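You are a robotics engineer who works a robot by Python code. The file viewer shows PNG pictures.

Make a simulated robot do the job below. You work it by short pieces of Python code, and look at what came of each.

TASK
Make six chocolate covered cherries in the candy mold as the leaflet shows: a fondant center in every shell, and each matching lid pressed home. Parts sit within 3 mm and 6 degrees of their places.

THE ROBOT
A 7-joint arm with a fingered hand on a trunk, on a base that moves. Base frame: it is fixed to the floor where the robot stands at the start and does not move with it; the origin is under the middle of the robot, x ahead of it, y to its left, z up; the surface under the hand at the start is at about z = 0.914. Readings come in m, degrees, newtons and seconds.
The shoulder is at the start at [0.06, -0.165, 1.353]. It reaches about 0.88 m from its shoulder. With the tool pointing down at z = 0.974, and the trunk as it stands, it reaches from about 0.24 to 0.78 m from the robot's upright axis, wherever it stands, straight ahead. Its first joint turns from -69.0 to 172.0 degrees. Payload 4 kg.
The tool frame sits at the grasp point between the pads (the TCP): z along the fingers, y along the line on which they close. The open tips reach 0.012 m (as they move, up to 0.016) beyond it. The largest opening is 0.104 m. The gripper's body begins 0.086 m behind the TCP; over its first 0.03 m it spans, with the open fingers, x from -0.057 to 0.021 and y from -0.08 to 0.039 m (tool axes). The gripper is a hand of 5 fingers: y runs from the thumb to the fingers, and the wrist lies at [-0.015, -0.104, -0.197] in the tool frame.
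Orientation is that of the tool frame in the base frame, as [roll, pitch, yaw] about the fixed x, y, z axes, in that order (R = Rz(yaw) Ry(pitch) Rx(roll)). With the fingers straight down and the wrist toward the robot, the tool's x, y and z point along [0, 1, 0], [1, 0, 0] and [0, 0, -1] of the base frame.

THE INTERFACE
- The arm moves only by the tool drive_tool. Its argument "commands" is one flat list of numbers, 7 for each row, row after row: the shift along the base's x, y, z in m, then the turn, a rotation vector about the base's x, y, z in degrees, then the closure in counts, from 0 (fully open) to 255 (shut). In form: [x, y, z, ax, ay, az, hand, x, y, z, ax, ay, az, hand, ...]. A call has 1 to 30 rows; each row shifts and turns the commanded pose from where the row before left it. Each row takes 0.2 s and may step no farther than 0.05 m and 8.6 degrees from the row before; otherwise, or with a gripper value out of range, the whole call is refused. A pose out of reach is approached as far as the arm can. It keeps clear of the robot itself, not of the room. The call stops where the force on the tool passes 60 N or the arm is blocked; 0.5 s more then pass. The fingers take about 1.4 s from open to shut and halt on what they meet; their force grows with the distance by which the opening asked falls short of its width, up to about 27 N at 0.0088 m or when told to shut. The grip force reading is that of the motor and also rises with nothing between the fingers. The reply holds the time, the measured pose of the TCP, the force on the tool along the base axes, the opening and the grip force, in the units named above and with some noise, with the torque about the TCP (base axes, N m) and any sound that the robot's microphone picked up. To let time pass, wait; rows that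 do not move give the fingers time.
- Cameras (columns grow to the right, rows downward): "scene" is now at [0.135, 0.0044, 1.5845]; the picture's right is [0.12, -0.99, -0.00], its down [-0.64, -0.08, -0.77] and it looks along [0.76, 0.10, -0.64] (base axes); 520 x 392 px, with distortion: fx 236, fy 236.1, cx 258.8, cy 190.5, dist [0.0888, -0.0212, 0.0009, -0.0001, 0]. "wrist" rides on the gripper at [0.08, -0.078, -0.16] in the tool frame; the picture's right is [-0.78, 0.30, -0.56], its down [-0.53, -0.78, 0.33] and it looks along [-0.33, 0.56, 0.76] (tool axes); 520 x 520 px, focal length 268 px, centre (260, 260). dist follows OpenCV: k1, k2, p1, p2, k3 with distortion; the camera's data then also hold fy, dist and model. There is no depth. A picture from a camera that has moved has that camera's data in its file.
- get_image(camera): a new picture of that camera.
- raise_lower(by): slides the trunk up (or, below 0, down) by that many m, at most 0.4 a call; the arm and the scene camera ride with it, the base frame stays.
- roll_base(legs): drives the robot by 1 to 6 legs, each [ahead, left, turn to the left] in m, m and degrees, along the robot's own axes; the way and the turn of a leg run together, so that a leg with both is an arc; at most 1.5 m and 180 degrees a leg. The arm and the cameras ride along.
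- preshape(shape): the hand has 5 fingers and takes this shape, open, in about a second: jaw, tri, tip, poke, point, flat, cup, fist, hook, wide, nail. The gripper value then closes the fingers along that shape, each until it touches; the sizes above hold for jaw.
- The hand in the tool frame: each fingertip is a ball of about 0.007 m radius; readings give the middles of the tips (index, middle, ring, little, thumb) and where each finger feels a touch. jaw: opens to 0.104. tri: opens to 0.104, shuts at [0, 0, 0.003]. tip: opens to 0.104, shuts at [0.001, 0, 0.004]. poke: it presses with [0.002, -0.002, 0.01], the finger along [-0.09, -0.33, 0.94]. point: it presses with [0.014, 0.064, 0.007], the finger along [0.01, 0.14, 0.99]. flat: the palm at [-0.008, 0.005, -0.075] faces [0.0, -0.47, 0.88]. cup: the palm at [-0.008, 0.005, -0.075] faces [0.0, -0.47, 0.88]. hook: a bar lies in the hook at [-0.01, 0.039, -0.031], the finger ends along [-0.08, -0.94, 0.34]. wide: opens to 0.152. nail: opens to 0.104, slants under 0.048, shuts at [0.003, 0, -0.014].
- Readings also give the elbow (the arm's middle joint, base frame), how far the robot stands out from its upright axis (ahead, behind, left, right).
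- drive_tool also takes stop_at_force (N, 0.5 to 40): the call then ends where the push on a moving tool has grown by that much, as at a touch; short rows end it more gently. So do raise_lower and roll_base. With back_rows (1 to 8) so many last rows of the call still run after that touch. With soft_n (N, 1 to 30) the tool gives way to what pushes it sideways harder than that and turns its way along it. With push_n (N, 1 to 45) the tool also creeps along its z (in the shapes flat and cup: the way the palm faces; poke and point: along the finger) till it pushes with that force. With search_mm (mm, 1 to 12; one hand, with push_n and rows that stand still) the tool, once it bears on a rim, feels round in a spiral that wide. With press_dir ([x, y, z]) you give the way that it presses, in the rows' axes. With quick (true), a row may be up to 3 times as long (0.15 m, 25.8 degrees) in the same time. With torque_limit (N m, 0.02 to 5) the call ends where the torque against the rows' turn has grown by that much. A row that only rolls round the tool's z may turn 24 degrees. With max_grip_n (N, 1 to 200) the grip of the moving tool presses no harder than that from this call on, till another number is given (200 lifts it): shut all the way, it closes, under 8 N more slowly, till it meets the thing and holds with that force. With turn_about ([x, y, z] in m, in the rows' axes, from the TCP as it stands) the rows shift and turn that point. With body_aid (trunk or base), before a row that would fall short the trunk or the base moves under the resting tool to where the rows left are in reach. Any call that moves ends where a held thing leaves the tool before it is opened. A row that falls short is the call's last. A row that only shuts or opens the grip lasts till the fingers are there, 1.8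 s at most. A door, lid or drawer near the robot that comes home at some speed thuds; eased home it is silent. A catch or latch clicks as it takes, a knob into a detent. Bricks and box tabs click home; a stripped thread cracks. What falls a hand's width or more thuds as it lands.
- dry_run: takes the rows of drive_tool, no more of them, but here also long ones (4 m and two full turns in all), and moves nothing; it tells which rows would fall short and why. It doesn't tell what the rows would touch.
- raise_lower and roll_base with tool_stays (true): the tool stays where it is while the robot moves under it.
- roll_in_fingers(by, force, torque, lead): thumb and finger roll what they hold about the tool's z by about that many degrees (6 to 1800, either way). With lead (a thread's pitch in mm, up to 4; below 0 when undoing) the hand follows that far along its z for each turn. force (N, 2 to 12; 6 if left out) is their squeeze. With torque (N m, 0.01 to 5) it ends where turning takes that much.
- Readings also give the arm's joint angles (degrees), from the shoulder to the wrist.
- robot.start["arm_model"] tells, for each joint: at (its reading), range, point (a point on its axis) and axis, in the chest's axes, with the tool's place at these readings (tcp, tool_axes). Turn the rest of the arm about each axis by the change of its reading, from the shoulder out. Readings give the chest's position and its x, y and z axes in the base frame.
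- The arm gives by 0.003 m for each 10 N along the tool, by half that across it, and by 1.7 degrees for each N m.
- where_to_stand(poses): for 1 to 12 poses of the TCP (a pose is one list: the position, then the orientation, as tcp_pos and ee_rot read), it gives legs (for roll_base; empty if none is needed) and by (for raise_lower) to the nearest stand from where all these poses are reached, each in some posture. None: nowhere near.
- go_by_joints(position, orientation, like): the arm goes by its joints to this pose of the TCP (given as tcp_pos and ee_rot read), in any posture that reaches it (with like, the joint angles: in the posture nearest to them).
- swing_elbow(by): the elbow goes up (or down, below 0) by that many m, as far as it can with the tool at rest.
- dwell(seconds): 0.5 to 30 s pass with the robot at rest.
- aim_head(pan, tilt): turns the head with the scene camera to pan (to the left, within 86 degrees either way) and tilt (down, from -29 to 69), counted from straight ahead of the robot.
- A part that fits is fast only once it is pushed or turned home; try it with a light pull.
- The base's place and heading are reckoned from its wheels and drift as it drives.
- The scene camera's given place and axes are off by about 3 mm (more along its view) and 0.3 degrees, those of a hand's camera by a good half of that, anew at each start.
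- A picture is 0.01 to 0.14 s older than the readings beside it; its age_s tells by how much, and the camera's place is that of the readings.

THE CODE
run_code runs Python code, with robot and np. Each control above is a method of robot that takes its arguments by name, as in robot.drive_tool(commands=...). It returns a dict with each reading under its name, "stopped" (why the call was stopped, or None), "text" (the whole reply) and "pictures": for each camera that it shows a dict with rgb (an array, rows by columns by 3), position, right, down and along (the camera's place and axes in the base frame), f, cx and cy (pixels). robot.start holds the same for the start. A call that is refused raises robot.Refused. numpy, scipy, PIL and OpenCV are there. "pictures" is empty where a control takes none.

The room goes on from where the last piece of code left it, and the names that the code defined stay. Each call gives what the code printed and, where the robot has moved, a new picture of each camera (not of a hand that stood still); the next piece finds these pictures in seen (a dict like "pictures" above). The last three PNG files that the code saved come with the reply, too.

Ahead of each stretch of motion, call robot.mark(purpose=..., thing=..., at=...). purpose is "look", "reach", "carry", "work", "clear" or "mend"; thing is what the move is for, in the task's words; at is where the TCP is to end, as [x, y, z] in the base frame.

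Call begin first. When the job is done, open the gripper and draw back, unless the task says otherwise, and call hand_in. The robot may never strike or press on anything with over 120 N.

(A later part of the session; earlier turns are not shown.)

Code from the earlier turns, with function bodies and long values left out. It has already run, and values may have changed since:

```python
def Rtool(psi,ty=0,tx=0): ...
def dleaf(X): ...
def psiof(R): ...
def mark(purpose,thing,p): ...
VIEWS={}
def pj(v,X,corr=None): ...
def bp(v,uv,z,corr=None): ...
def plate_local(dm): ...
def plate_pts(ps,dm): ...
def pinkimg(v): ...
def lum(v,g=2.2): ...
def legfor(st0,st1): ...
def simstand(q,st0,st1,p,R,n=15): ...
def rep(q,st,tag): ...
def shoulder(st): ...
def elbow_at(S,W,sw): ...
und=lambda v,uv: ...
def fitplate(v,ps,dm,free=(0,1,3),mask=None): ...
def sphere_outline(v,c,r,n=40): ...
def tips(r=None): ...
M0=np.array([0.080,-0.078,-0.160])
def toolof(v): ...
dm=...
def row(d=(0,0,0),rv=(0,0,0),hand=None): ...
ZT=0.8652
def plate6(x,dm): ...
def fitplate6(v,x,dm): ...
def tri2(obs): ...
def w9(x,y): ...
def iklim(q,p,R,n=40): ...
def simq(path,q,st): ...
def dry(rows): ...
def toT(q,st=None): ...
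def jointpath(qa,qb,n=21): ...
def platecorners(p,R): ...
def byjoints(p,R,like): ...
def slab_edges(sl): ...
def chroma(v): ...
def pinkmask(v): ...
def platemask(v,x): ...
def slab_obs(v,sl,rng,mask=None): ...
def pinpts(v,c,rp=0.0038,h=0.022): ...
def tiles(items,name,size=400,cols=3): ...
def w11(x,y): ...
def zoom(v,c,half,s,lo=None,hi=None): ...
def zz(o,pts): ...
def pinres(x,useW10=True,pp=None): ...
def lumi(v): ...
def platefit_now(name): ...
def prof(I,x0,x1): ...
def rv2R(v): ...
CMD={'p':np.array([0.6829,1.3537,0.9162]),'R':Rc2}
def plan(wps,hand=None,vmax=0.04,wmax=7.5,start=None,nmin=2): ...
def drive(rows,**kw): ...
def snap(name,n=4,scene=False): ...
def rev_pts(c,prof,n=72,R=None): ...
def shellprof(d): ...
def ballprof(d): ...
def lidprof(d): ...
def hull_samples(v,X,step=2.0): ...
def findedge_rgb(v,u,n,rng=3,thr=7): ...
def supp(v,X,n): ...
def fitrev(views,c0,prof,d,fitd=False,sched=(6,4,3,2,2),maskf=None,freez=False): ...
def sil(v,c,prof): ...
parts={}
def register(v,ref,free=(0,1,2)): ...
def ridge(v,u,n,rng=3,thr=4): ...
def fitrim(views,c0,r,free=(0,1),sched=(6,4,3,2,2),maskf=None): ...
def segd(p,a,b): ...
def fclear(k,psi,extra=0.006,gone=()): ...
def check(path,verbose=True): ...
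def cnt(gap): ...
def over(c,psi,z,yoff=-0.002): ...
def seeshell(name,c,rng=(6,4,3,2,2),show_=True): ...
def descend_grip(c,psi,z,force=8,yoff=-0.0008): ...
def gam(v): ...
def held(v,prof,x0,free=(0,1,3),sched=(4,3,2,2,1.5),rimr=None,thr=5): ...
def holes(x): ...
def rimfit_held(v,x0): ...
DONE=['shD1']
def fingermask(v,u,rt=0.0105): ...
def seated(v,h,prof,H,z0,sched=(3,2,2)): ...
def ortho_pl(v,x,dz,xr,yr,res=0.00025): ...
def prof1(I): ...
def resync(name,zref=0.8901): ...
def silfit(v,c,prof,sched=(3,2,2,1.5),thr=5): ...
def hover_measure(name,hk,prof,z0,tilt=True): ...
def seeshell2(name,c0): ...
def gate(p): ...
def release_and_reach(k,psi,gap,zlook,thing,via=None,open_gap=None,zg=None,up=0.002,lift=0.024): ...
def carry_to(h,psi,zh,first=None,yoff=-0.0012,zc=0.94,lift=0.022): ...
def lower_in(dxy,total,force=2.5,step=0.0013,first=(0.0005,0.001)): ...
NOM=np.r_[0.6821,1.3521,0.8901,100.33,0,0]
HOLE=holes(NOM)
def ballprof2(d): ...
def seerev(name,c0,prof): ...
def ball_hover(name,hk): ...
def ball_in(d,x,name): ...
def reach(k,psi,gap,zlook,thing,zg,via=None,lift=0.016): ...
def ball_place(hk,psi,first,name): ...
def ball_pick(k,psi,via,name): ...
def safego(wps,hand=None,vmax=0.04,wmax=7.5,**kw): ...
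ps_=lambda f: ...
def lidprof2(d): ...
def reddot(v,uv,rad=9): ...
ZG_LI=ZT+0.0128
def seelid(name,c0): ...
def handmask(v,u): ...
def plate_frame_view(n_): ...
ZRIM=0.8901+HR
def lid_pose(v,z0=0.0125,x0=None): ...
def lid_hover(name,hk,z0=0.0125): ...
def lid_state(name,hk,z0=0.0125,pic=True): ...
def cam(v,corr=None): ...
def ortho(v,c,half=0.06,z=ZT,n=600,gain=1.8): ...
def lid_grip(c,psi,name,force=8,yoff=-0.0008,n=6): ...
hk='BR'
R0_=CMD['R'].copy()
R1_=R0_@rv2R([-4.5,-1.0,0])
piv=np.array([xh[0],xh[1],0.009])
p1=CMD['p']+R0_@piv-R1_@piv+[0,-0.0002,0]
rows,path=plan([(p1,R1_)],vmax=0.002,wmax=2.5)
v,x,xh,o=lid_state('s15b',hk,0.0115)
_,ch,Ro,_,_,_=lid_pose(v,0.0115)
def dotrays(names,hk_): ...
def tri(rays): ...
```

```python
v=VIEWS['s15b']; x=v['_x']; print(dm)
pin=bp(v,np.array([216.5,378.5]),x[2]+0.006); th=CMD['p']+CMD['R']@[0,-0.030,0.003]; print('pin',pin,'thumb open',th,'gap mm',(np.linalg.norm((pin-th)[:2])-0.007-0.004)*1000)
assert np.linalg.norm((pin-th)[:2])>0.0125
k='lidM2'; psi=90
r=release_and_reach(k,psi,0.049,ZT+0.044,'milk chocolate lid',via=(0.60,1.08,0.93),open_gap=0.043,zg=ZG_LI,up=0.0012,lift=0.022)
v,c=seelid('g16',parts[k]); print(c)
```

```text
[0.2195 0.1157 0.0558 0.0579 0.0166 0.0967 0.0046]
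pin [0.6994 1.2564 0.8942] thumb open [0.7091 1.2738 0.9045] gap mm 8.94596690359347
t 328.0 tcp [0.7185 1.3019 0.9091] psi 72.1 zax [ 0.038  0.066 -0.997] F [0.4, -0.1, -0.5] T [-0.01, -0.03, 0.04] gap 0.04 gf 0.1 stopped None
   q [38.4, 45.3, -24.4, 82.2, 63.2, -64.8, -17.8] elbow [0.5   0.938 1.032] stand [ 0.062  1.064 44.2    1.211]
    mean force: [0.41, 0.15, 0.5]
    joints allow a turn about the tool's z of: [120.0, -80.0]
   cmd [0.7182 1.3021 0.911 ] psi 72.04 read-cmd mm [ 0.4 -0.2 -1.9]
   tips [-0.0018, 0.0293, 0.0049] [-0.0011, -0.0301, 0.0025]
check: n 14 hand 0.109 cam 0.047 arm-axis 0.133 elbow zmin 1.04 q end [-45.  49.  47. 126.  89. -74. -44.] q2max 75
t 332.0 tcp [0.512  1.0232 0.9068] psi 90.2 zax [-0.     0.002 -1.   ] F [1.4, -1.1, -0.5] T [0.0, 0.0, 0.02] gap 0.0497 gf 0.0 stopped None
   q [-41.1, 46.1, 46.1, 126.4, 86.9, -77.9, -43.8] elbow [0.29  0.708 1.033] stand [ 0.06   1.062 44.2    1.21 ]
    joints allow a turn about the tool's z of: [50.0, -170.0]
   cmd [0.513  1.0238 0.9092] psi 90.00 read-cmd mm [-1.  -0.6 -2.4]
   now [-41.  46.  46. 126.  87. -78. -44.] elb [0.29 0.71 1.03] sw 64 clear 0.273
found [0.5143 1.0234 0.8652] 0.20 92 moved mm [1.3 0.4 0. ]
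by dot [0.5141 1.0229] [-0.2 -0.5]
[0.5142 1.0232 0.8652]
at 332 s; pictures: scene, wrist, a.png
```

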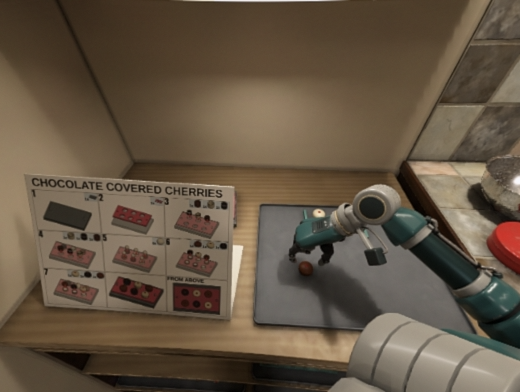

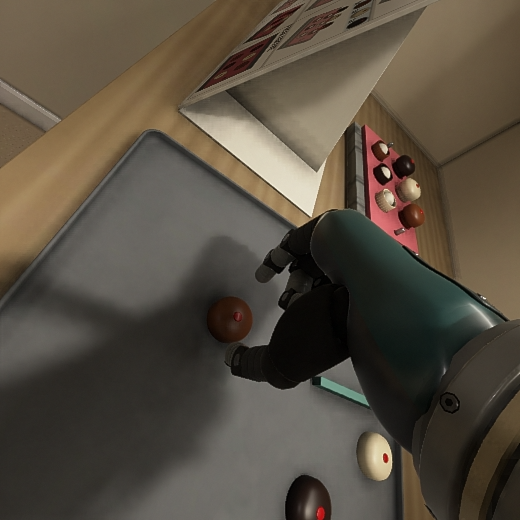

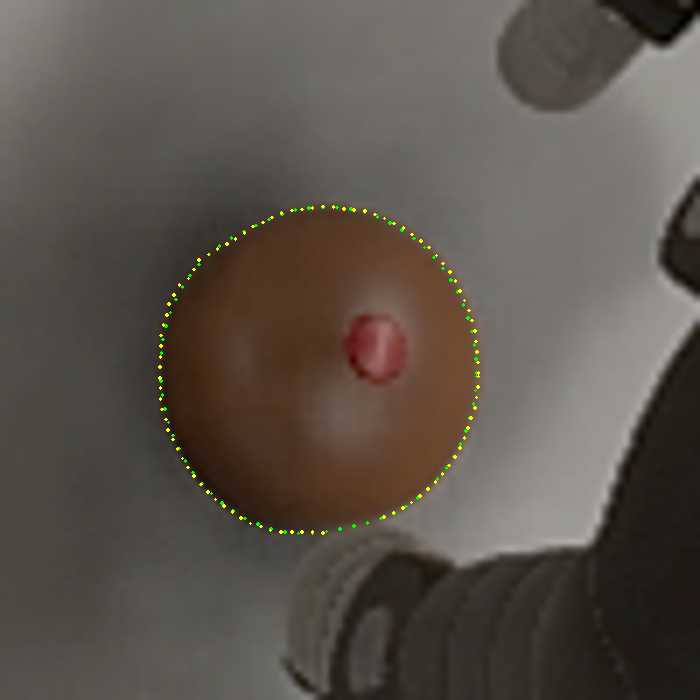

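```python
r,x1=lid_grip(c-[0.0004,0.0003,0],psi,'g16b',n=5); DONE.append(k)
```

```text
t 334.9 tcp [0.5132 1.024  0.8756] psi 90.2 zax [-0.     0.003 -1.   ] F [0.7, -1.0, 1.1] T [-0.02, 0.05, -0.02] gap 0.0504 gf 0.1 stopped None
   q [-40.9, 44.5, 41.6, 124.0, 84.2, -74.8, -47.2] elbow [0.285 0.712 1.025] stand [ 0.06   1.062 44.2    1.21 ]
    touch: [-, -, -, -, [0.0042, -0.0373, 0.0119]]
    joints allow a turn about the tool's z of: [70.0, -170.0]
   cmd [0.5138 1.0237 0.8767] psi 90.00 read-cmd mm [-0.6  0.3 -1.1]
t 336.3 tcp [0.5134 1.0241 0.8759] psi 90.1 zax [-0.     0.003 -1.   ] F [1.0, 0.3, 1.8] T [-0.03, -0.05, -0.02] gap 0.0332 gf 8.4 stopped None
   q [-40.9, 44.5, 41.7, 123.9, 84.3, -74.8, -47.2] elbow [0.285 0.712 1.025] stand [ 0.06   1.062 44.2    1.21 ]
    mean force: [0.16, 0.41, 1.69]
    touch: [[0.0004, 0.02, 0.0063], -, -, -, [0.0002, -0.0191, 0.0029]]
    joints allow a turn about the tool's z of: [70.0, -170.0]
   cmd [0.5138 1.0237 0.8775] psi 90.00 read-cmd mm [-0.4  0.4 -1.6]
[[0.0016, 0.0227, 0.0039], [-0.0079, -0.0036, -0.0495], [-0.0251, -0.0077, -0.0579], [-0.0355, -0.0081, -0.064], [0.0001, -0.0236, 0.0035]]
in hand [ 0.77 -0.56 11.72] [-0.4 -1.3] 0.17
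at 336 s; pictures: scene, wrist, a.png
```

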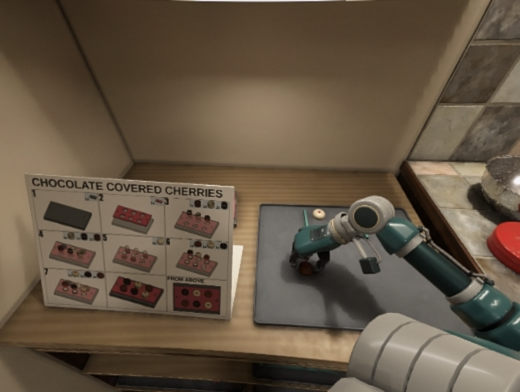

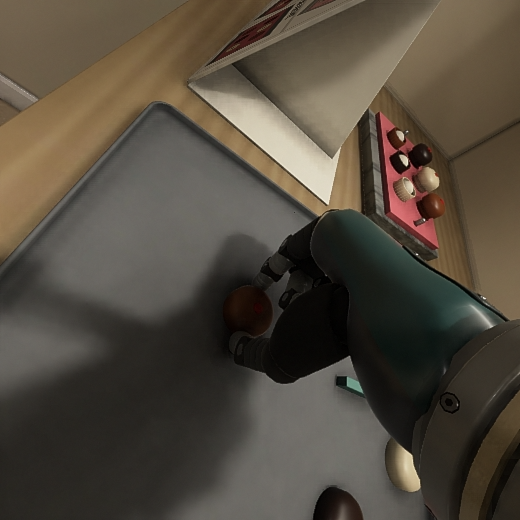

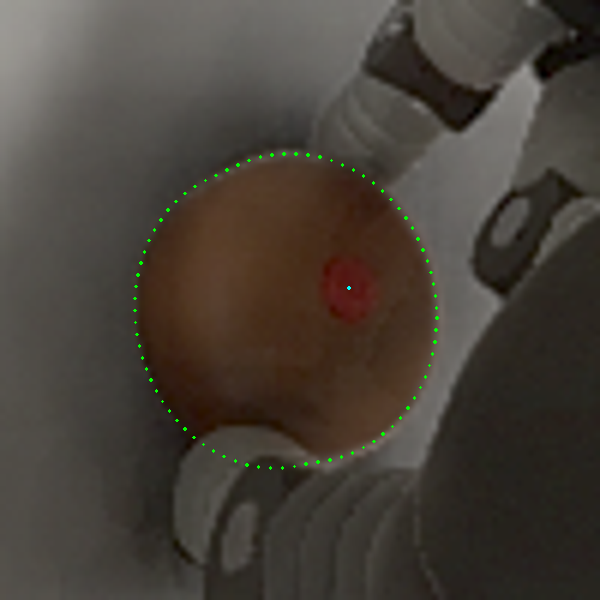

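```python
hk='FL'
mark('carry','milk chocolate lid',np.r_[HOLE[hk][:2],ZRIM+0.006])
r=carry_to(HOLE[hk],100,ZRIM+0.0185,first=(0.60,1.08,0.93),zc=0.942,yoff=-0.001)
v,x,xh,d=lid_hover('h16',hk,0.012)
```

```text
check: n 19 hand 0.107 cam 0.024 arm-axis 0.073 elbow zmin 1.03 q end [ 54.  33. -37.  69.  73. -76. -39.] q2max 74
t 341.3 tcp [0.644  1.4021 0.9229] psi 99.6 zax [-0.002  0.001 -1.   ] F [-1.1, 0.5, 0.4] T [0.04, -0.03, 0.01] gap 0.0317 gf 7.6 stopped None
   q [52.6, 32.0, -34.2, 70.8, 70.8, -76.8, -38.1] elbow [0.509 1.036 1.048] stand [ 0.062  1.066 44.2    1.212]
    touch: [[0.0003, 0.0182, 0.0042], -, -, -, [0.0012, -0.0192, 0.0037]]
    joints allow a turn about the tool's z of: [130.0, -50.0]
   cmd [0.6434 1.4028 0.9231] psi 100.00 read-cmd mm [ 0.5 -0.7 -0.2]
   now [ 53.  32. -34.  71.  71. -77. -38.] elb [0.51 1.04 1.05] sw 46 clear 0.071
plate [  0.6816   1.3517   0.8913 100.7063   0.5477  -0.0884] 0.18 64 diff [-0.5 -0.4  1.2]
lid in hand [ 0.74 -0.75 12.02] tilt [-1.6 -1.4] 0.18 bias -0.19 offset to rim mm [ 0.02 -0.86 -4.91]
at 341 s; pictures: scene, wrist, a.png
```

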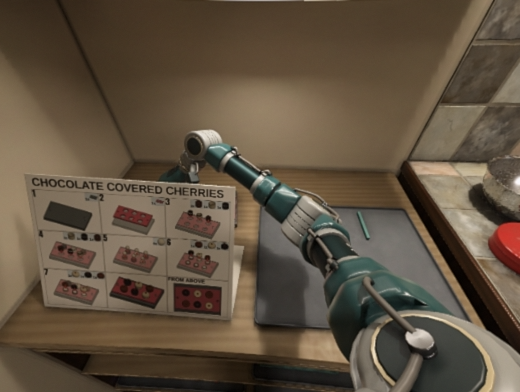

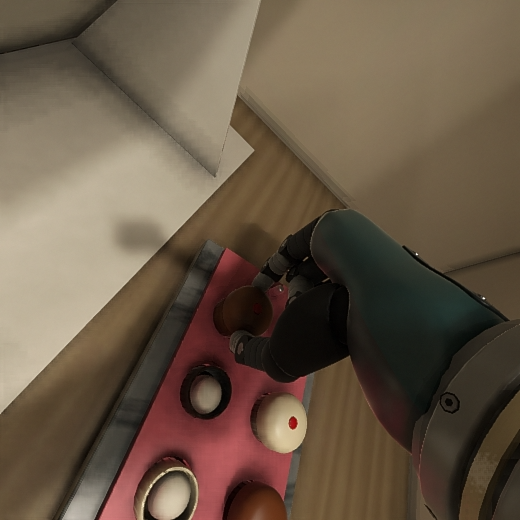

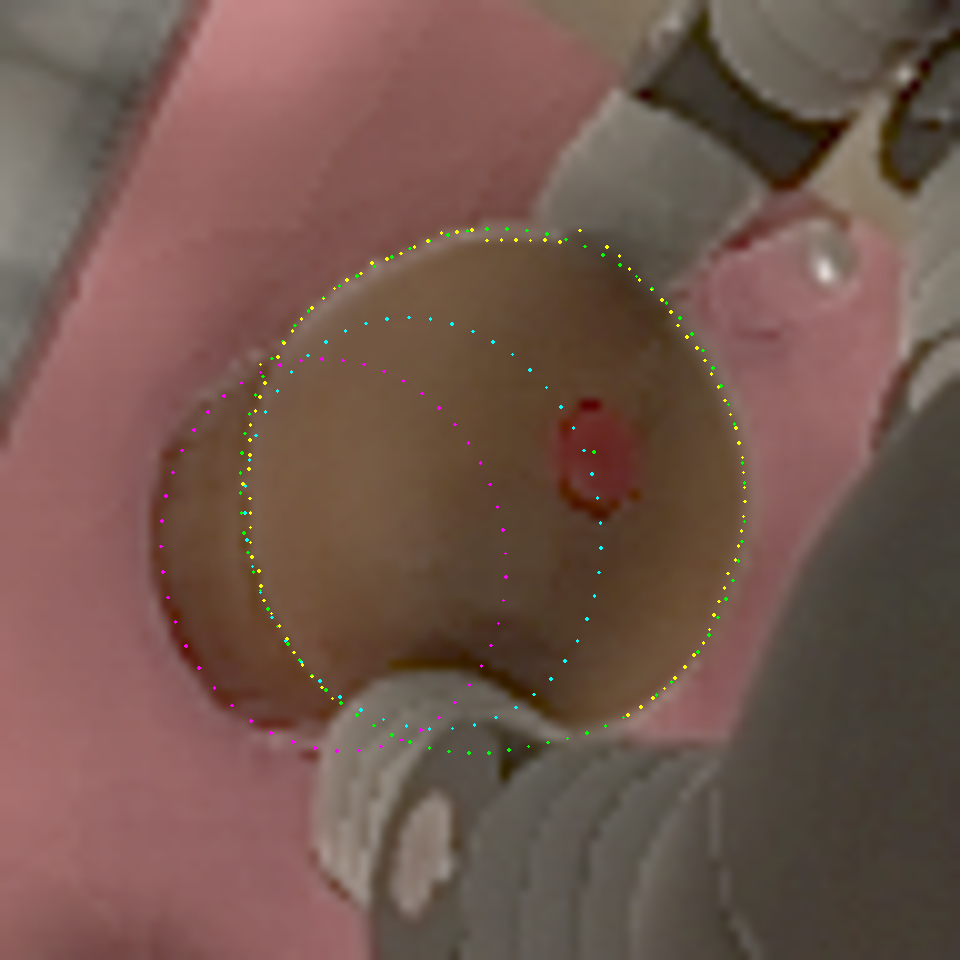

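```python
mark('work','milk chocolate lid',np.r_[HOLE[hk][:2],ZRIM+0.006])
r=drive([row((-0.0003,-0.0003,-0.0018)),row((-0.0001,-0.0001,-0.0018)),row((0,0,-0.0008))],stop_at_force=2.5)
v,x,xh,d=lid_hover('h16b',hk,0.012)
```

```text
t 342.3 tcp [0.6438 1.4027 0.9177] psi 99.6 zax [-0.004  0.001 -1.   ] F [-0.4, 0.1, -0.2] T [0.0, 0.02, 0.01] gap 0.0317 gf 8.2 stopped None
   q [52.1, 32.0, -34.3, 70.9, 70.7, -76.5, -38.2] elbow [0.508 1.034 1.044] stand [ 0.062  1.066 44.2    1.212]
    touch: [[0.0003, 0.0169, 0.0039], -, -, -, [0.0008, -0.0192, 0.004]]
    joints allow a turn about the tool's z of: [130.0, -50.0]
   cmd [0.643  1.4024 0.9187] psi 100.00 read-cmd mm [ 0.7  0.4 -1. ]
plate [  0.6822   1.3517   0.8908 100.6311   0.4052   0.0379] 0.19 65 diff [ 0.1 -0.4  0.7]
lid in hand [ 0.67 -0.76 12.02] tilt [-2.1 -1.4] 0.14 bias -0.08 offset to rim mm [ 1.06 -0.37 -1.03]
at 342 s; pictures: scene, wrist, a.png
```

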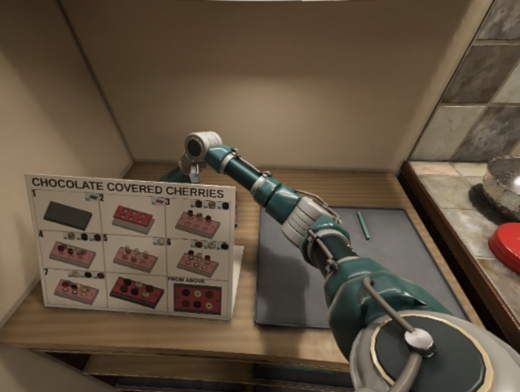

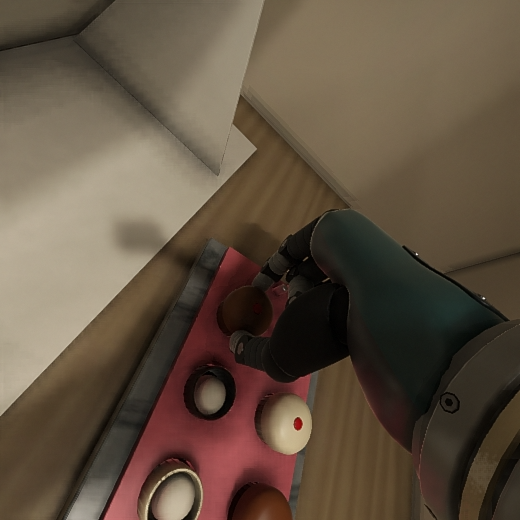

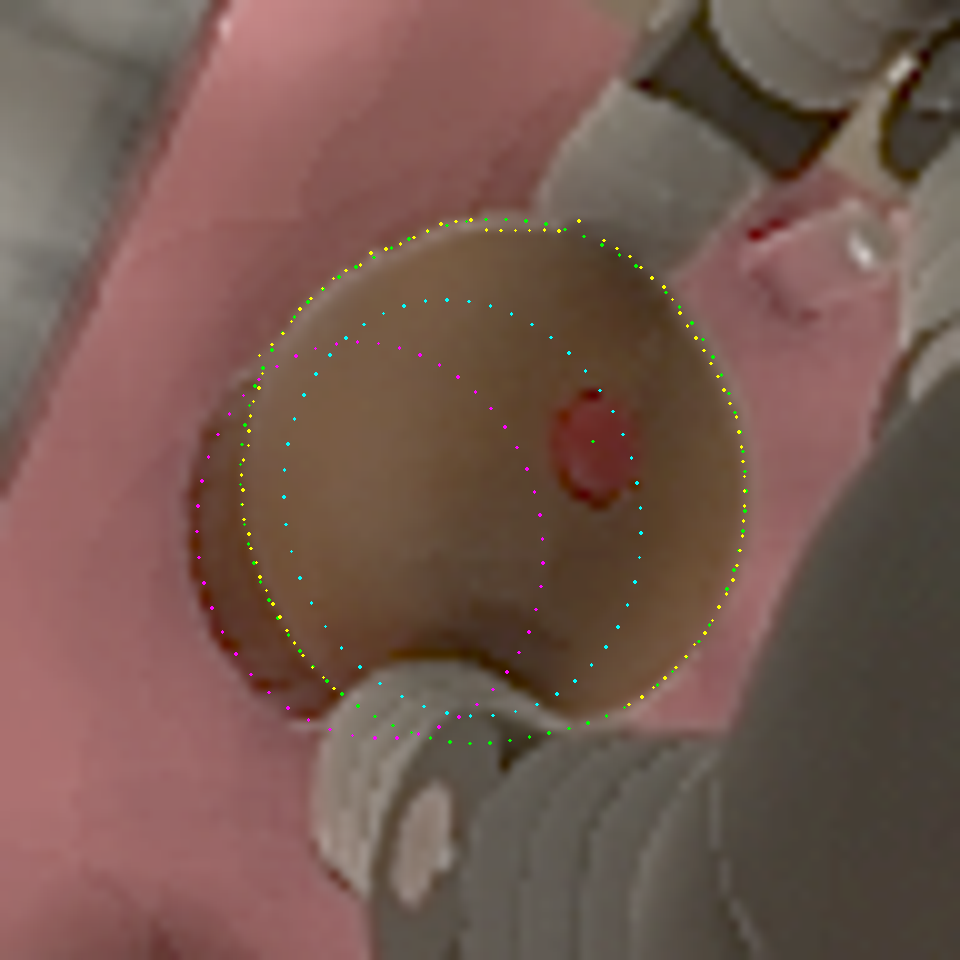

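```python
r=lower_in((0.0006,0.0),0.0115,force=6,step=0.0008,first=(0.0005,0.0008))
v,x,xh,o=lid_state('s16',hk,0.012)
```

```text
t 345.7 tcp [0.6438 1.4035 0.912 ] psi 100.3 zax [-0.008  0.004 -1.   ] F [0.3, 0.3, 2.1] T [-0.01, 0.02, -0.01] gap 0.0309 gf 8.1 stopped stopped in row 14: the force on the tool changed by as much as was asked; the commanded pose now lies on the row's line, as far along as the tool got
   q [51.9, 31.6, -34.3, 69.7, 70.8, -75.9, -39.7] elbow [0.507 1.041 1.043] stand [ 0.061  1.066 44.2    1.211]
    touch: [[-0.0007, 0.0183, 0.0044], -, -, -, [0.0005, -0.0189, 0.0029]]
    joints allow a turn about the tool's z of: [180.0, -50.0]
    heard: snap
    stopped in row 14: the force on the tool changed by as much as was asked; the commanded pose now lies on the row's line, as far along as the tool got
   (commanded z re-read)
   cmd [0.6436 1.4024 0.9114] psi 100.00 read-cmd mm [0.2 1.1 0.6]
   plate [  0.682    1.3505   0.8904 100.4912   0.4323  -0.0597] 0.18 tcp over plate mm 21.0 cmd z 0.9102
   lid in hand [ 0.2  -0.07 12.01] tilt [0.3 0.5] 0.15 lid foot from rim centre mm [-0.01  2.2  -5.83]
at 346 s; pictures: scene, wrist, a.png
```

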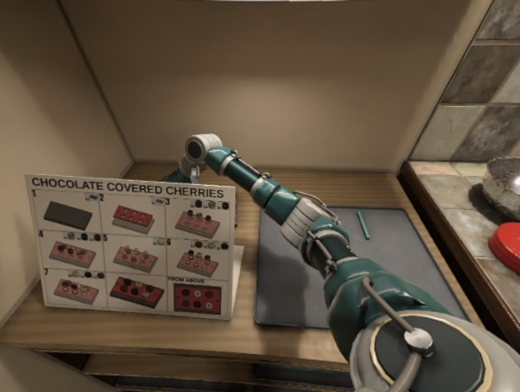

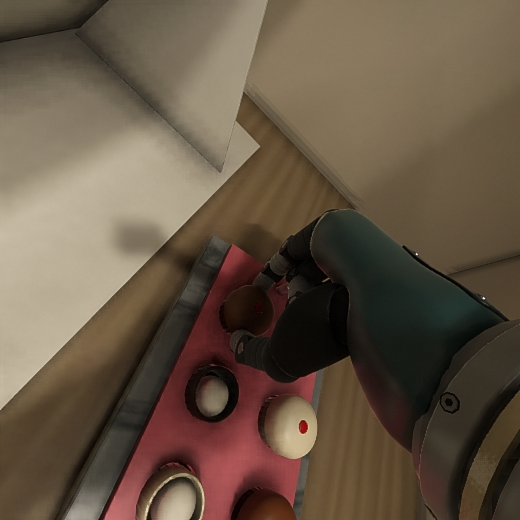

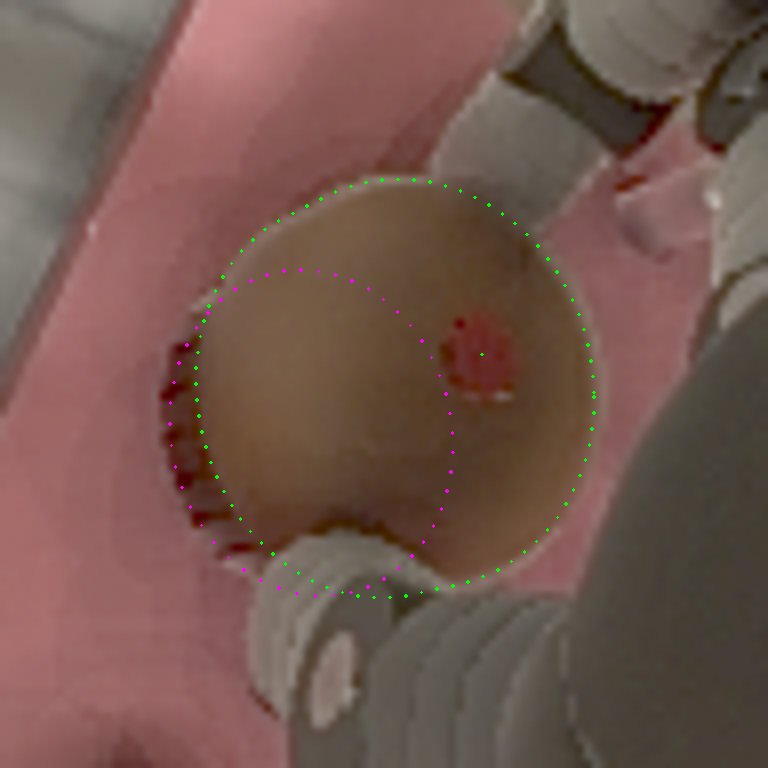

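```python
k='lidD2'; psi=80
p=CMD['p'].copy()+[0,0,0.0012]; ps0=100; g=gate(p); g[2]=max(g[2],p[2]+0.028); via=(0.645,1.03,0.93)
w=[(p+[0,0,0.022],None),((0.675,1.28,g[2]-0.002),Rtool(0.95*ps0+0.05*psi)),(g,Rtool(0.85*ps0+0.15*psi)),(via,Rtool(0.35*ps0+0.65*psi)),over(parts[k],psi,ZT+0.044,-0.0008)]
rows,path=plan(w,vmax=0.042); hc,cc,ac,qs=check(path); assert max(q[1] for q in qs)<78.5 and cc>0.016
r=release_and_reach(k,psi,0.049,ZT+0.044,'dark chocolate lid',via=via,open_gap=0.044,zg=ZG_LI,up=0.0012,lift=0.022)
v,c=seelid('g17',parts[k]); print(c)
```

```text
check: n 17 hand 0.116 cam 0.027 arm-axis 0.072 elbow zmin 1.05 q end [-41.  53.  54.  99.  95. -79. -57.] q2max 77
t 346.8 tcp [0.6433 1.4033 0.912 ] psi 100.3 zax [-0.008  0.004 -1.   ] F [-0.3, 0.6, -0.1] T [0.02, 0.0, -0.01] gap 0.043 gf 0.0 stopped None
   q [51.8, 31.7, -34.3, 70.0, 70.8, -76.0, -39.5] elbow [0.507 1.038 1.041] stand [ 0.062  1.066 44.2    1.212]
    mean force: [-0.03, 0.16, 0.28]
    joints allow a turn about the tool's z of: [180.0, -50.0]
   cmd [0.6436 1.4024 0.9114] psi 100.00 read-cmd mm [-0.4  0.9  0.6]
   tips [-0.0001, 0.0301, 0.0032] [-0.0002, -0.0303, 0.003]
check: n 17 hand 0.116 cam 0.027 arm-axis 0.072 elbow zmin 1.05 q end [-41.  53.  54.  99.  95. -79. -57.] q2max 76
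t 351.3 tcp [0.6296 0.9233 0.9106] psi 80.0 zax [-0.006  0.005 -1.   ] F [-0.2, 1.1, 0.5] T [-0.01, -0.02, -0.02] gap 0.0485 gf 0.0 stopped None
   q [-35.5, 50.7, 53.3, 99.8, 91.3, -83.5, -55.9] elbow [0.327 0.719 1.038] stand [ 0.061  1.063 44.2    1.213]
    joints allow a turn about the tool's z of: [130.0, -140.0]
   cmd [0.6299 0.923  0.9092] psi 80.00 read-cmd mm [-0.4  0.3  1.4]
   now [-36.  51.  53. 100.  91. -84. -56.] elb [0.33 0.72 1.04] sw 60 clear 0.380
found [0.629  0.923  0.8652] 0.13 96 moved mm [-0.8  0.8  0. ]
by dot [0.6285 0.923 ] [-0.5 -0.1]
[0.6288 0.923  0.8652]
at 351 s; pictures: scene, wrist, a.png
```

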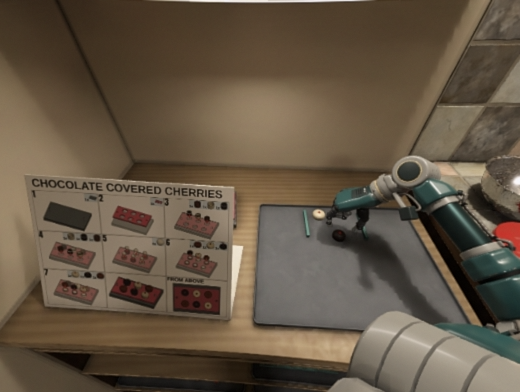

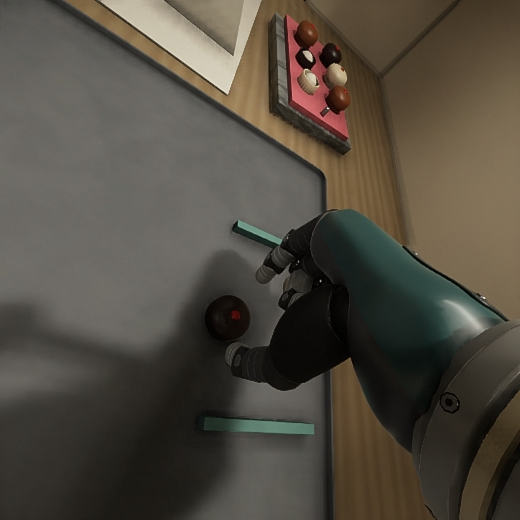

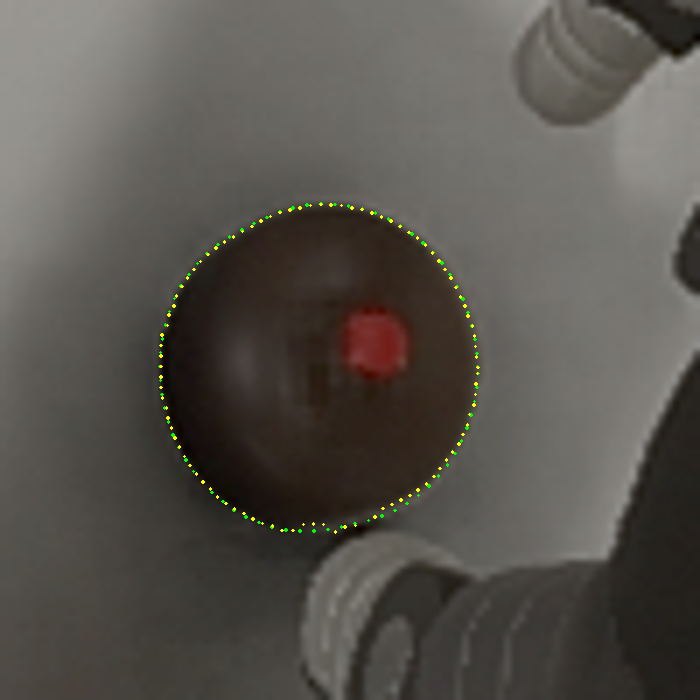

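```python
r,x1=lid_grip(c+[0.0003,0.0002,0],psi,'g17b',n=5); DONE.append(k)
```

```text
t 354.0 tcp [0.6292 0.9254 0.8784] psi 80.0 zax [-0.004  0.006 -1.   ] F [-0.3, -0.4, -0.2] T [0.02, 0.01, 0.02] gap 0.0485 gf 0.0 stopped None
   q [-34.6, 48.9, 49.4, 98.2, 89.7, -80.6, -58.6] elbow [0.322 0.722 1.031] stand [ 0.061  1.063 44.2    1.213]
    joints allow a turn about the tool's z of: [310.0, -140.0]
   cmd [0.6292 0.924  0.8767] psi 80.00 read-cmd mm [0.  1.4 1.7]
t 355.8 tcp [0.6289 0.9257 0.8784] psi 80.0 zax [-0.004  0.006 -1.   ] F [1.0, 1.2, 0.9] T [0.0, 0.05, 0.01] gap 0.0318 gf 8.3 stopped None
   q [-34.7, 48.9, 49.4, 98.3, 89.6, -80.6, -58.5] elbow [0.322 0.722 1.031] stand [ 0.061  1.064 44.2    1.213]
    mean force: [0.15, 0.12, 0.57]
    touch: [[0.0001, 0.0171, 0.0058], -, -, -, [-0.0006, -0.0208, 0.0051]]
    joints allow a turn about the tool's z of: [310.0, -140.0]
   cmd [0.6292 0.924  0.8767] psi 80.00 read-cmd mm [-0.3  1.7  1.7]
[[-0.0002, 0.0215, 0.0033], [-0.0083, -0.0041, -0.055], [-0.025, -0.0069, -0.0624], [-0.0358, -0.0072, -0.0696], [0.0007, -0.0259, 0.0027]]
in hand [ 0.3  -2.65 11.71] [-2.8 -2.6] 0.09
at 356 s; pictures: scene, wrist, a.png
```

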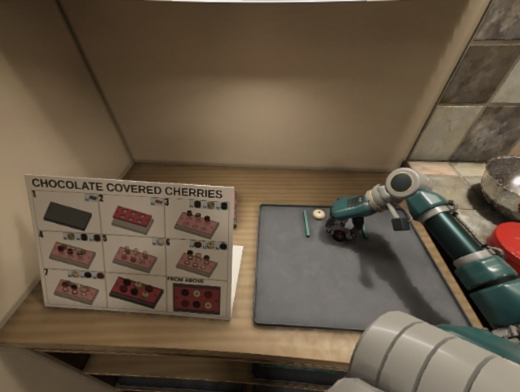

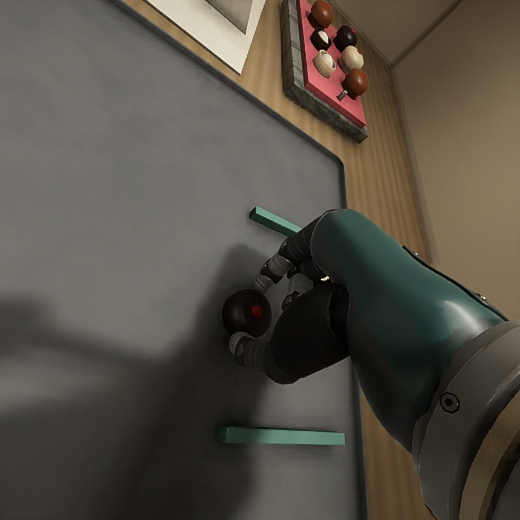

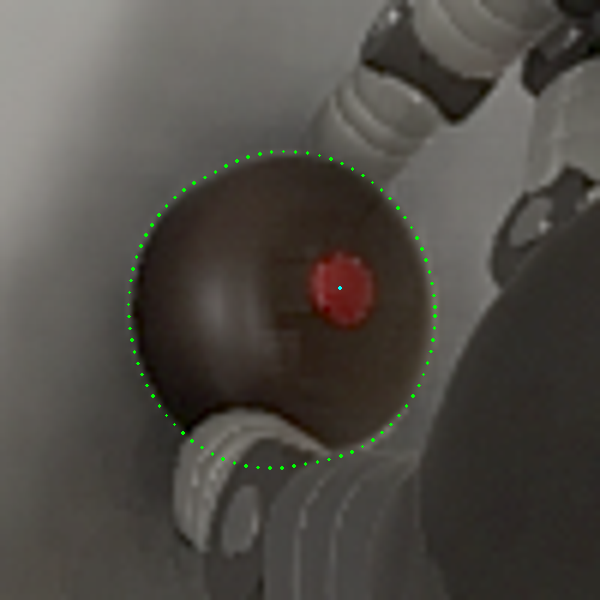

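```python
hk='FM'
mark('carry','dark chocolate lid',np.r_[HOLE[hk][:2],ZRIM+0.006])
r=carry_to(HOLE[hk],82,ZRIM+0.0195,first=(0.645,1.0,0.93),zc=0.943,yoff=-0.0013)
v,x,xh,d=lid_hover('h17',hk,0.0128)
```

```text
check: n 18 hand 0.109 cam 0.011 arm-axis 0.085 elbow zmin 1.03 q end [ 44.  42. -32.  85.  65. -71. -17.] q2max 72
Traceback (most recent call last):
  File "code127", line 3, in <module>
    r=carry_to(HOLE[hk],82,ZRIM+0.0195,first=(0.645,1.0,0.93),zc=0.943,yoff=-0.0013)
  File "code67", line 28, in carry_to
    return safego(w,vmax=0.035)
  File "code84", line 5, in safego
    assert len(rows)<=30 and hc>0.012 and cc>0.015 and ac>0.062 and max(q[1] for q in qs)<79 and d.startswith('every row'),(len(rows),d)
           ^^^^^^^^^^^^^^^^^^^^^^^^^^^^^^^^^^^^^^^^^^^^^^^^^^^^^^^^^^^^^^^^^^^^^^^^^^^^^^^^^^^^^^^^^^^^^^^^^^^^^^^^^^^^^^^
AssertionError: (18, 'every row is in reach')
at 356 s; pictures: scene, wrist
```

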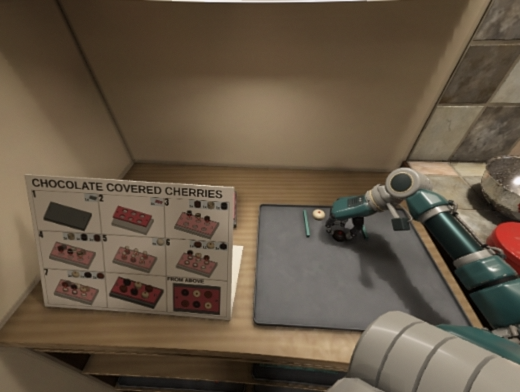

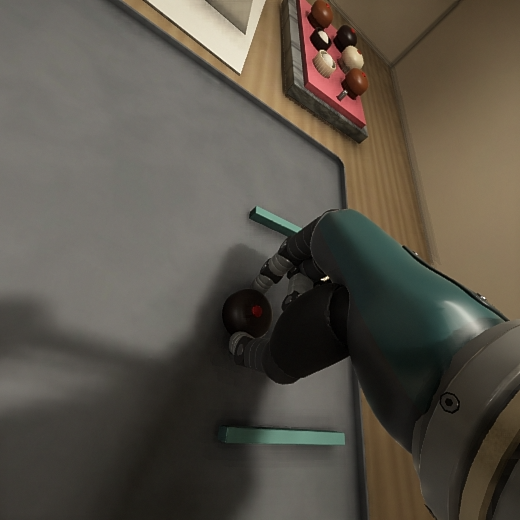

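```python
def carry_w(h,psi,zh,first=None,yoff=-0.0012,zc=0.94,lift=0.022):
    p=CMD['p'].copy(); ps0=psiof(CMD['R']); tgt,R=over(h,psi,zh,yoff); g=gate(h); g[2]=zc
    w=[(p+[0,0,lift],None)]
    if first is not None: w.append((first,Rtool(0.7*ps0+0.3*psi)))
    w+=[(g,Rtool(0.15*ps0+0.85*psi))]
    if h[0]<0.67 and h[1]>1.33: w.append(((0.675,1.28,zc),R))
    return w+[(np.r_[tgt[:2]-[0,0.012],min(zc,zh+0.015)],R),(tgt,R)]
for ps in (84,86,88,90,92,110,115):
    w=carry_w(HOLE[hk],ps,ZRIM+0.0195,(0.645,1.0,0.93),-0.0013,0.943); rows,path=plan(w,vmax=0.035); print(ps,end=' '); check(path)
    pe,Re=over(HOLE[hk],ps,ZRIM+0.006,-0.0013); a_=np.radians(ps-100.3)
    print('     cam at seat %.3f'%(dleaf(pe+Re@M0)[0]-0.025),'finger-FL mm %.1f'%(np.hypot(55.8+1.5-28.5*np.cos(a_),28.5*np.sin(a_))-25.55))
```

```text
84 check: n 18 hand 0.111 cam 0.013 arm-axis 0.088 elbow zmin 1.03 q end [ 45.  42. -32.  84.  66. -72. -20.] q2max 72
     cam at seat 0.028 finger-FL mm 5.4
86 check: n 18 hand 0.114 cam 0.015 arm-axis 0.090 elbow zmin 1.03 q end [ 45.  41. -32.  83.  68. -72. -23.] q2max 72
     cam at seat 0.030 finger-FL mm 5.0
88 check: n 18 hand 0.116 cam 0.017 arm-axis 0.091 elbow zmin 1.03 q end [ 46.  41. -32.  82.  69. -73. -25.] q2max 72
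     cam at seat 0.032 finger-FL mm 4.5
90 check: n 18 hand 0.118 cam 0.019 arm-axis 0.093 elbow zmin 1.03 q end [ 46.  41. -32.  81.  71. -73. -28.] q2max 72
     cam at seat 0.034 finger-FL mm 4.1
92 check: n 18 hand 0.121 cam 0.022 arm-axis 0.095 elbow zmin 1.03 q end [ 46.  41. -32.  80.  72. -74. -30.] q2max 73
     cam at seat 0.037 finger-FL mm 3.8
110 check: n 18 hand 0.115 cam 0.048 arm-axis 0.103 elbow zmin 1.03 q end [ 51.  38. -33.  70.  80. -81. -52.] q2max 73
     cam at seat 0.061 finger-FL mm 4.0
115 check: n 18 hand 0.112 cam 0.056 arm-axis 0.103 elbow zmin 1.03 q end [ 53.  37. -34.  67.  82. -84. -58.] q2max 73
     cam at seat 0.068 finger-FL mm 5.0
at 356 s; pictures: none, as the robot has not moved
```

```python
mark('carry','dark chocolate lid',np.r_[HOLE[hk][:2],ZRIM+0.006])
r=carry_to(HOLE[hk],90,ZRIM+0.0190,first=(0.645,1.0,0.93),zc=0.943,yoff=-0.0013)
v,x,xh,d=lid_hover('h17',hk,0.0128)
```

```text
check: n 18 hand 0.119 cam 0.020 arm-axis 0.093 elbow zmin 1.03 q end [ 46.  41. -32.  81.  71. -73. -28.] q2max 72
t 359.9 tcp [0.6541 1.35   0.9242] psi 89.9 zax [-0.002  0.    -1.   ] F [-0.8, 0.2, 0.0] T [0.02, -0.03, -0.02] gap 0.0301 gf 8.0 stopped None
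   q [45.9, 40.7, -31.6, 82.1, 69.5, -74.0, -27.0] elbow [0.509 0.977 1.038] stand [ 0.062  1.067 44.2    1.211]
    touch: [[-0.0008, 0.0173, 0.0063], -, -, -, [-0.002, -0.0203, 0.0058]]
    joints allow a turn about the tool's z of: [200.0, -80.0]
   cmd [0.6536 1.3482 0.9236] psi 90.00 read-cmd mm [0.4 1.8 0.6]
   now [ 46.  41. -32.  82.  70. -74. -27.] elb [0.51 0.98 1.04] sw 51 clear 0.089
plate [  0.6814   1.351    0.8907 100.6105   0.5031  -0.6557] 0.14 100 diff [-0.7 -1.1  0.6]
lid in hand [ 0.16 -2.78 12.79] tilt [-0.4 -0.7] 0.23 bias -0.05 offset to rim mm [-0.98  0.17 -6.02]
at 360 s; pictures: scene, wrist, a.png
```

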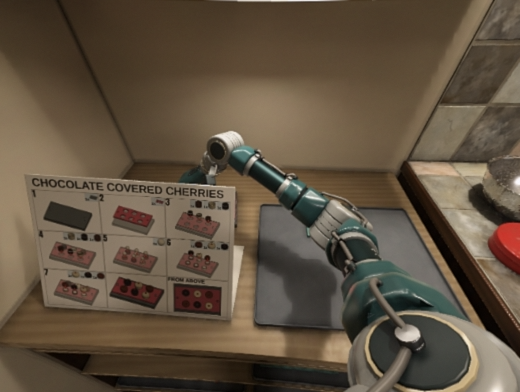

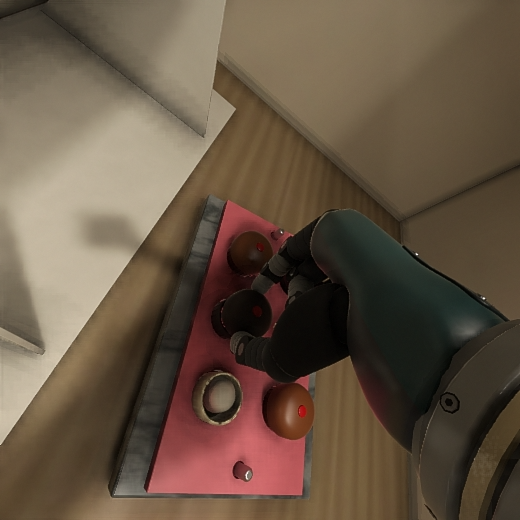

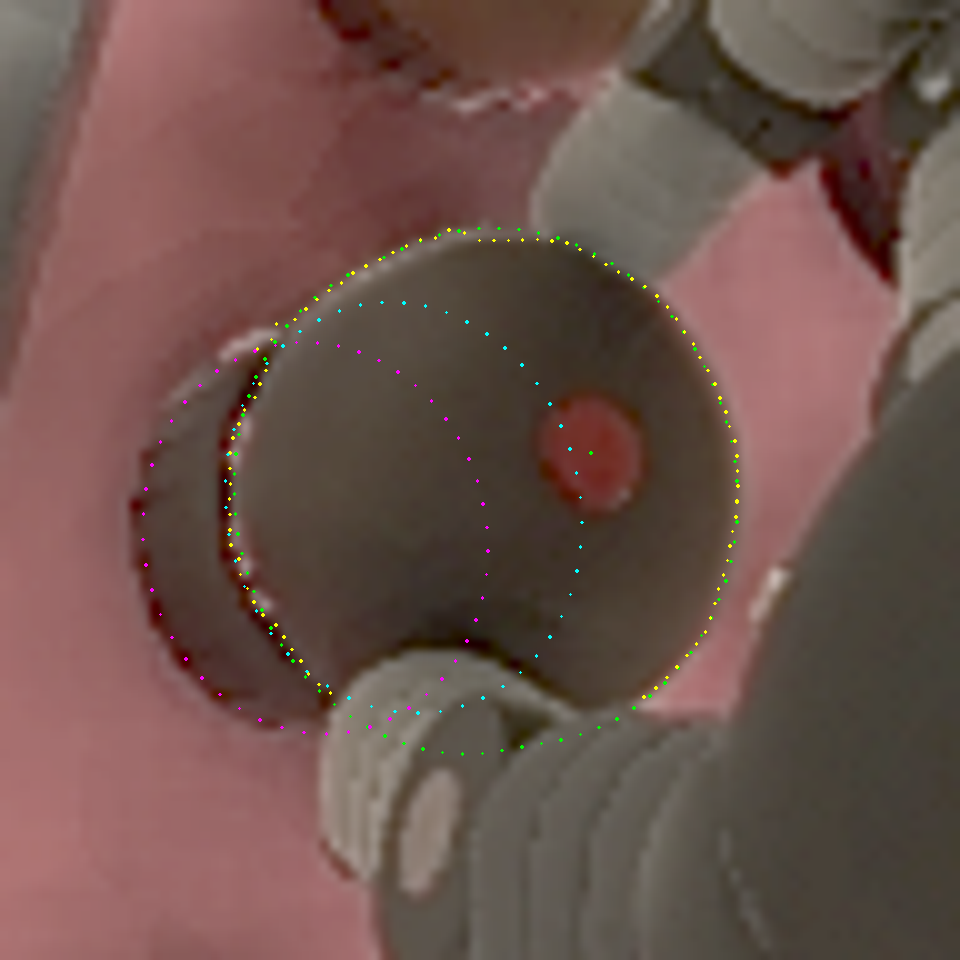

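```python
mark('work','dark chocolate lid',np.r_[HOLE[hk][:2],ZRIM+0.006])
r=drive([row((-0.0007,0.0001,-0.002)),row((-0.0003,0,-0.002)),row((0,0,-0.0008))],stop_at_force=2.5)
v,x,xh,d=lid_hover('h17b',hk,0.0128)
```

```text
t 361.2 tcp [0.6539 1.3486 0.9191] psi 89.9 zax [-0. -0. -1.] F [0.5, -0.5, -0.4] T [0.02, 0.01, 0.03] gap 0.0301 gf 7.8 stopped None
   q [45.4, 40.7, -31.6, 82.0, 69.4, -73.6, -27.2] elbow [0.51  0.974 1.039] stand [ 0.062  1.066 44.2    1.211]
    touch: [[-0.0001, 0.0174, 0.0064], -, -, -, [-0.0016, -0.0198, 0.0043]]
    joints allow a turn about the tool's z of: [200.0, -80.0]
   cmd [0.6526 1.3483 0.9188] psi 90.00 read-cmd mm [1.3 0.3 0.3]
plate [  0.6808   1.3514   0.8896 100.614    0.4451  -0.3817] 0.15 92 diff [-1.3 -0.7 -0.5]
lid in hand [-0.18 -2.57 12.81] tilt [-1.4 -0.9] 0.11 bias -0.24 offset to rim mm [-0.86  0.35 -2.09]
at 361 s; pictures: scene, wrist, a.png
```

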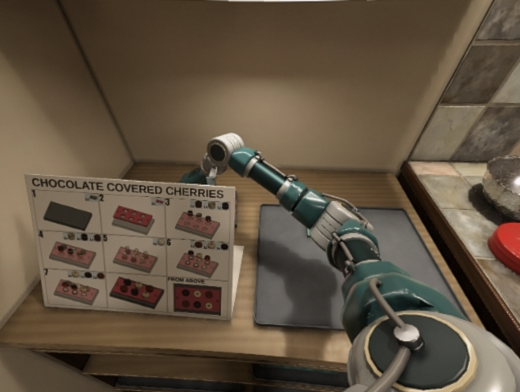

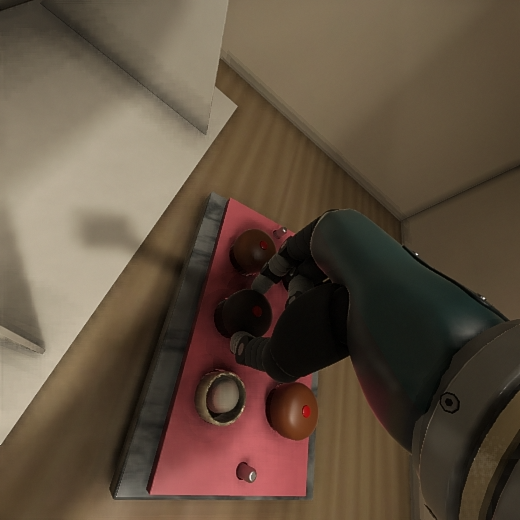

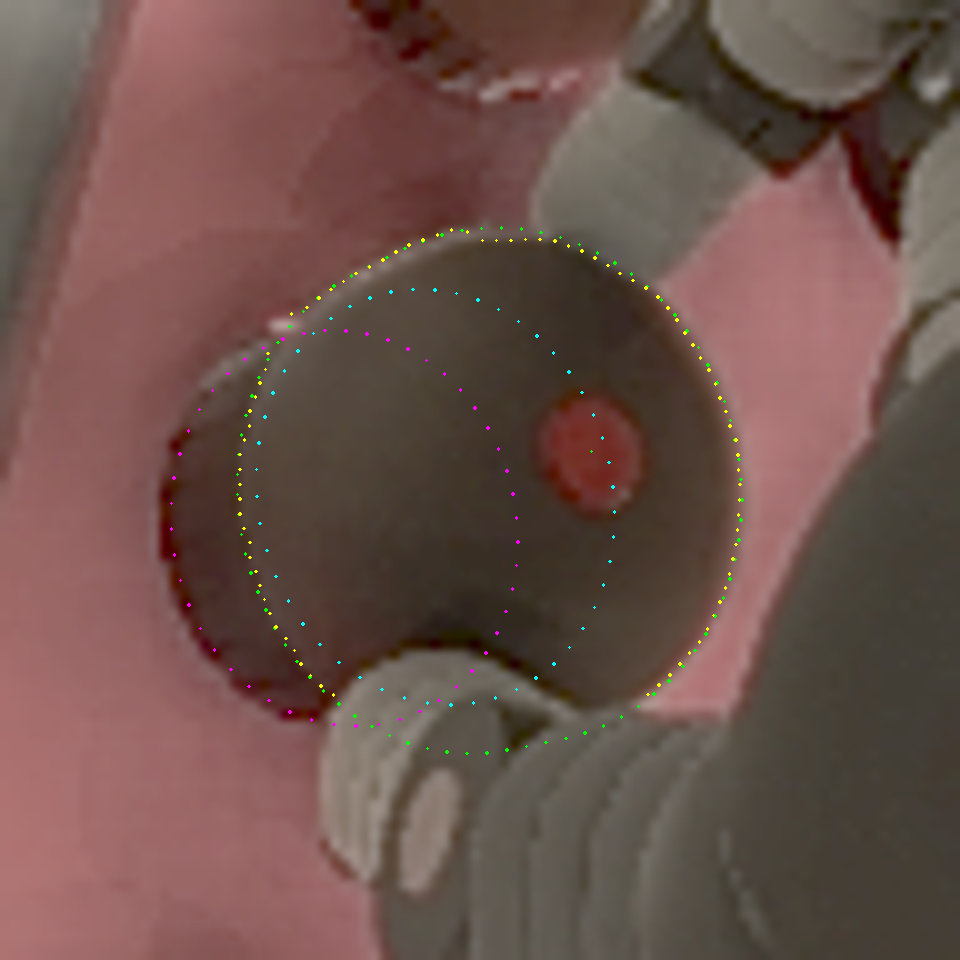

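```python
r=lower_in((-0.0011,0.0),0.012,force=6,step=0.0008,first=(0.0004,0.0008))
v,x,xh,o=lid_state('s17',hk,0.0128)
```

```text
t 364.3 tcp [0.6519 1.3481 0.9141] psi 89.9 zax [ 0.     0.002 -1.   ] F [0.3, -0.6, 2.0] T [0.02, -0.05, -0.04] gap 0.0309 gf 7.8 stopped stopped in row 13: the force on the tool changed by as much as was asked; the commanded pose now lies on the row's line, as far along as the tool got
   q [44.8, 40.7, -31.6, 82.2, 69.2, -73.0, -27.2] elbow [0.508 0.975 1.036] stand [ 0.062  1.066 44.2    1.211]
    touch: [[-0.0001, 0.0173, 0.0062], -, -, -, [-0.0012, -0.0184, 0.0052]]
    joints allow a turn about the tool's z of: [200.0, -80.0]
    heard: snap
    stopped in row 13: the force on the tool changed by as much as was asked; the commanded pose now lies on the row's line, as far along as the tool got
   (commanded z re-read)
   cmd [0.6515 1.3483 0.9135] psi 90.00 read-cmd mm [ 0.3 -0.2  0.6]
   plate [  0.6821   1.3517   0.8889 100.5401   0.2533  -0.1743] 0.12 tcp over plate mm 24.6 cmd z 0.9139
   lid in hand [-0.16 -2.27 12.8 ] tilt [-0.2  1.3] 0.12 lid foot from rim centre mm [-1.58 -0.34 -2.56]
at 364 s; pictures: scene, wrist, a.png
```

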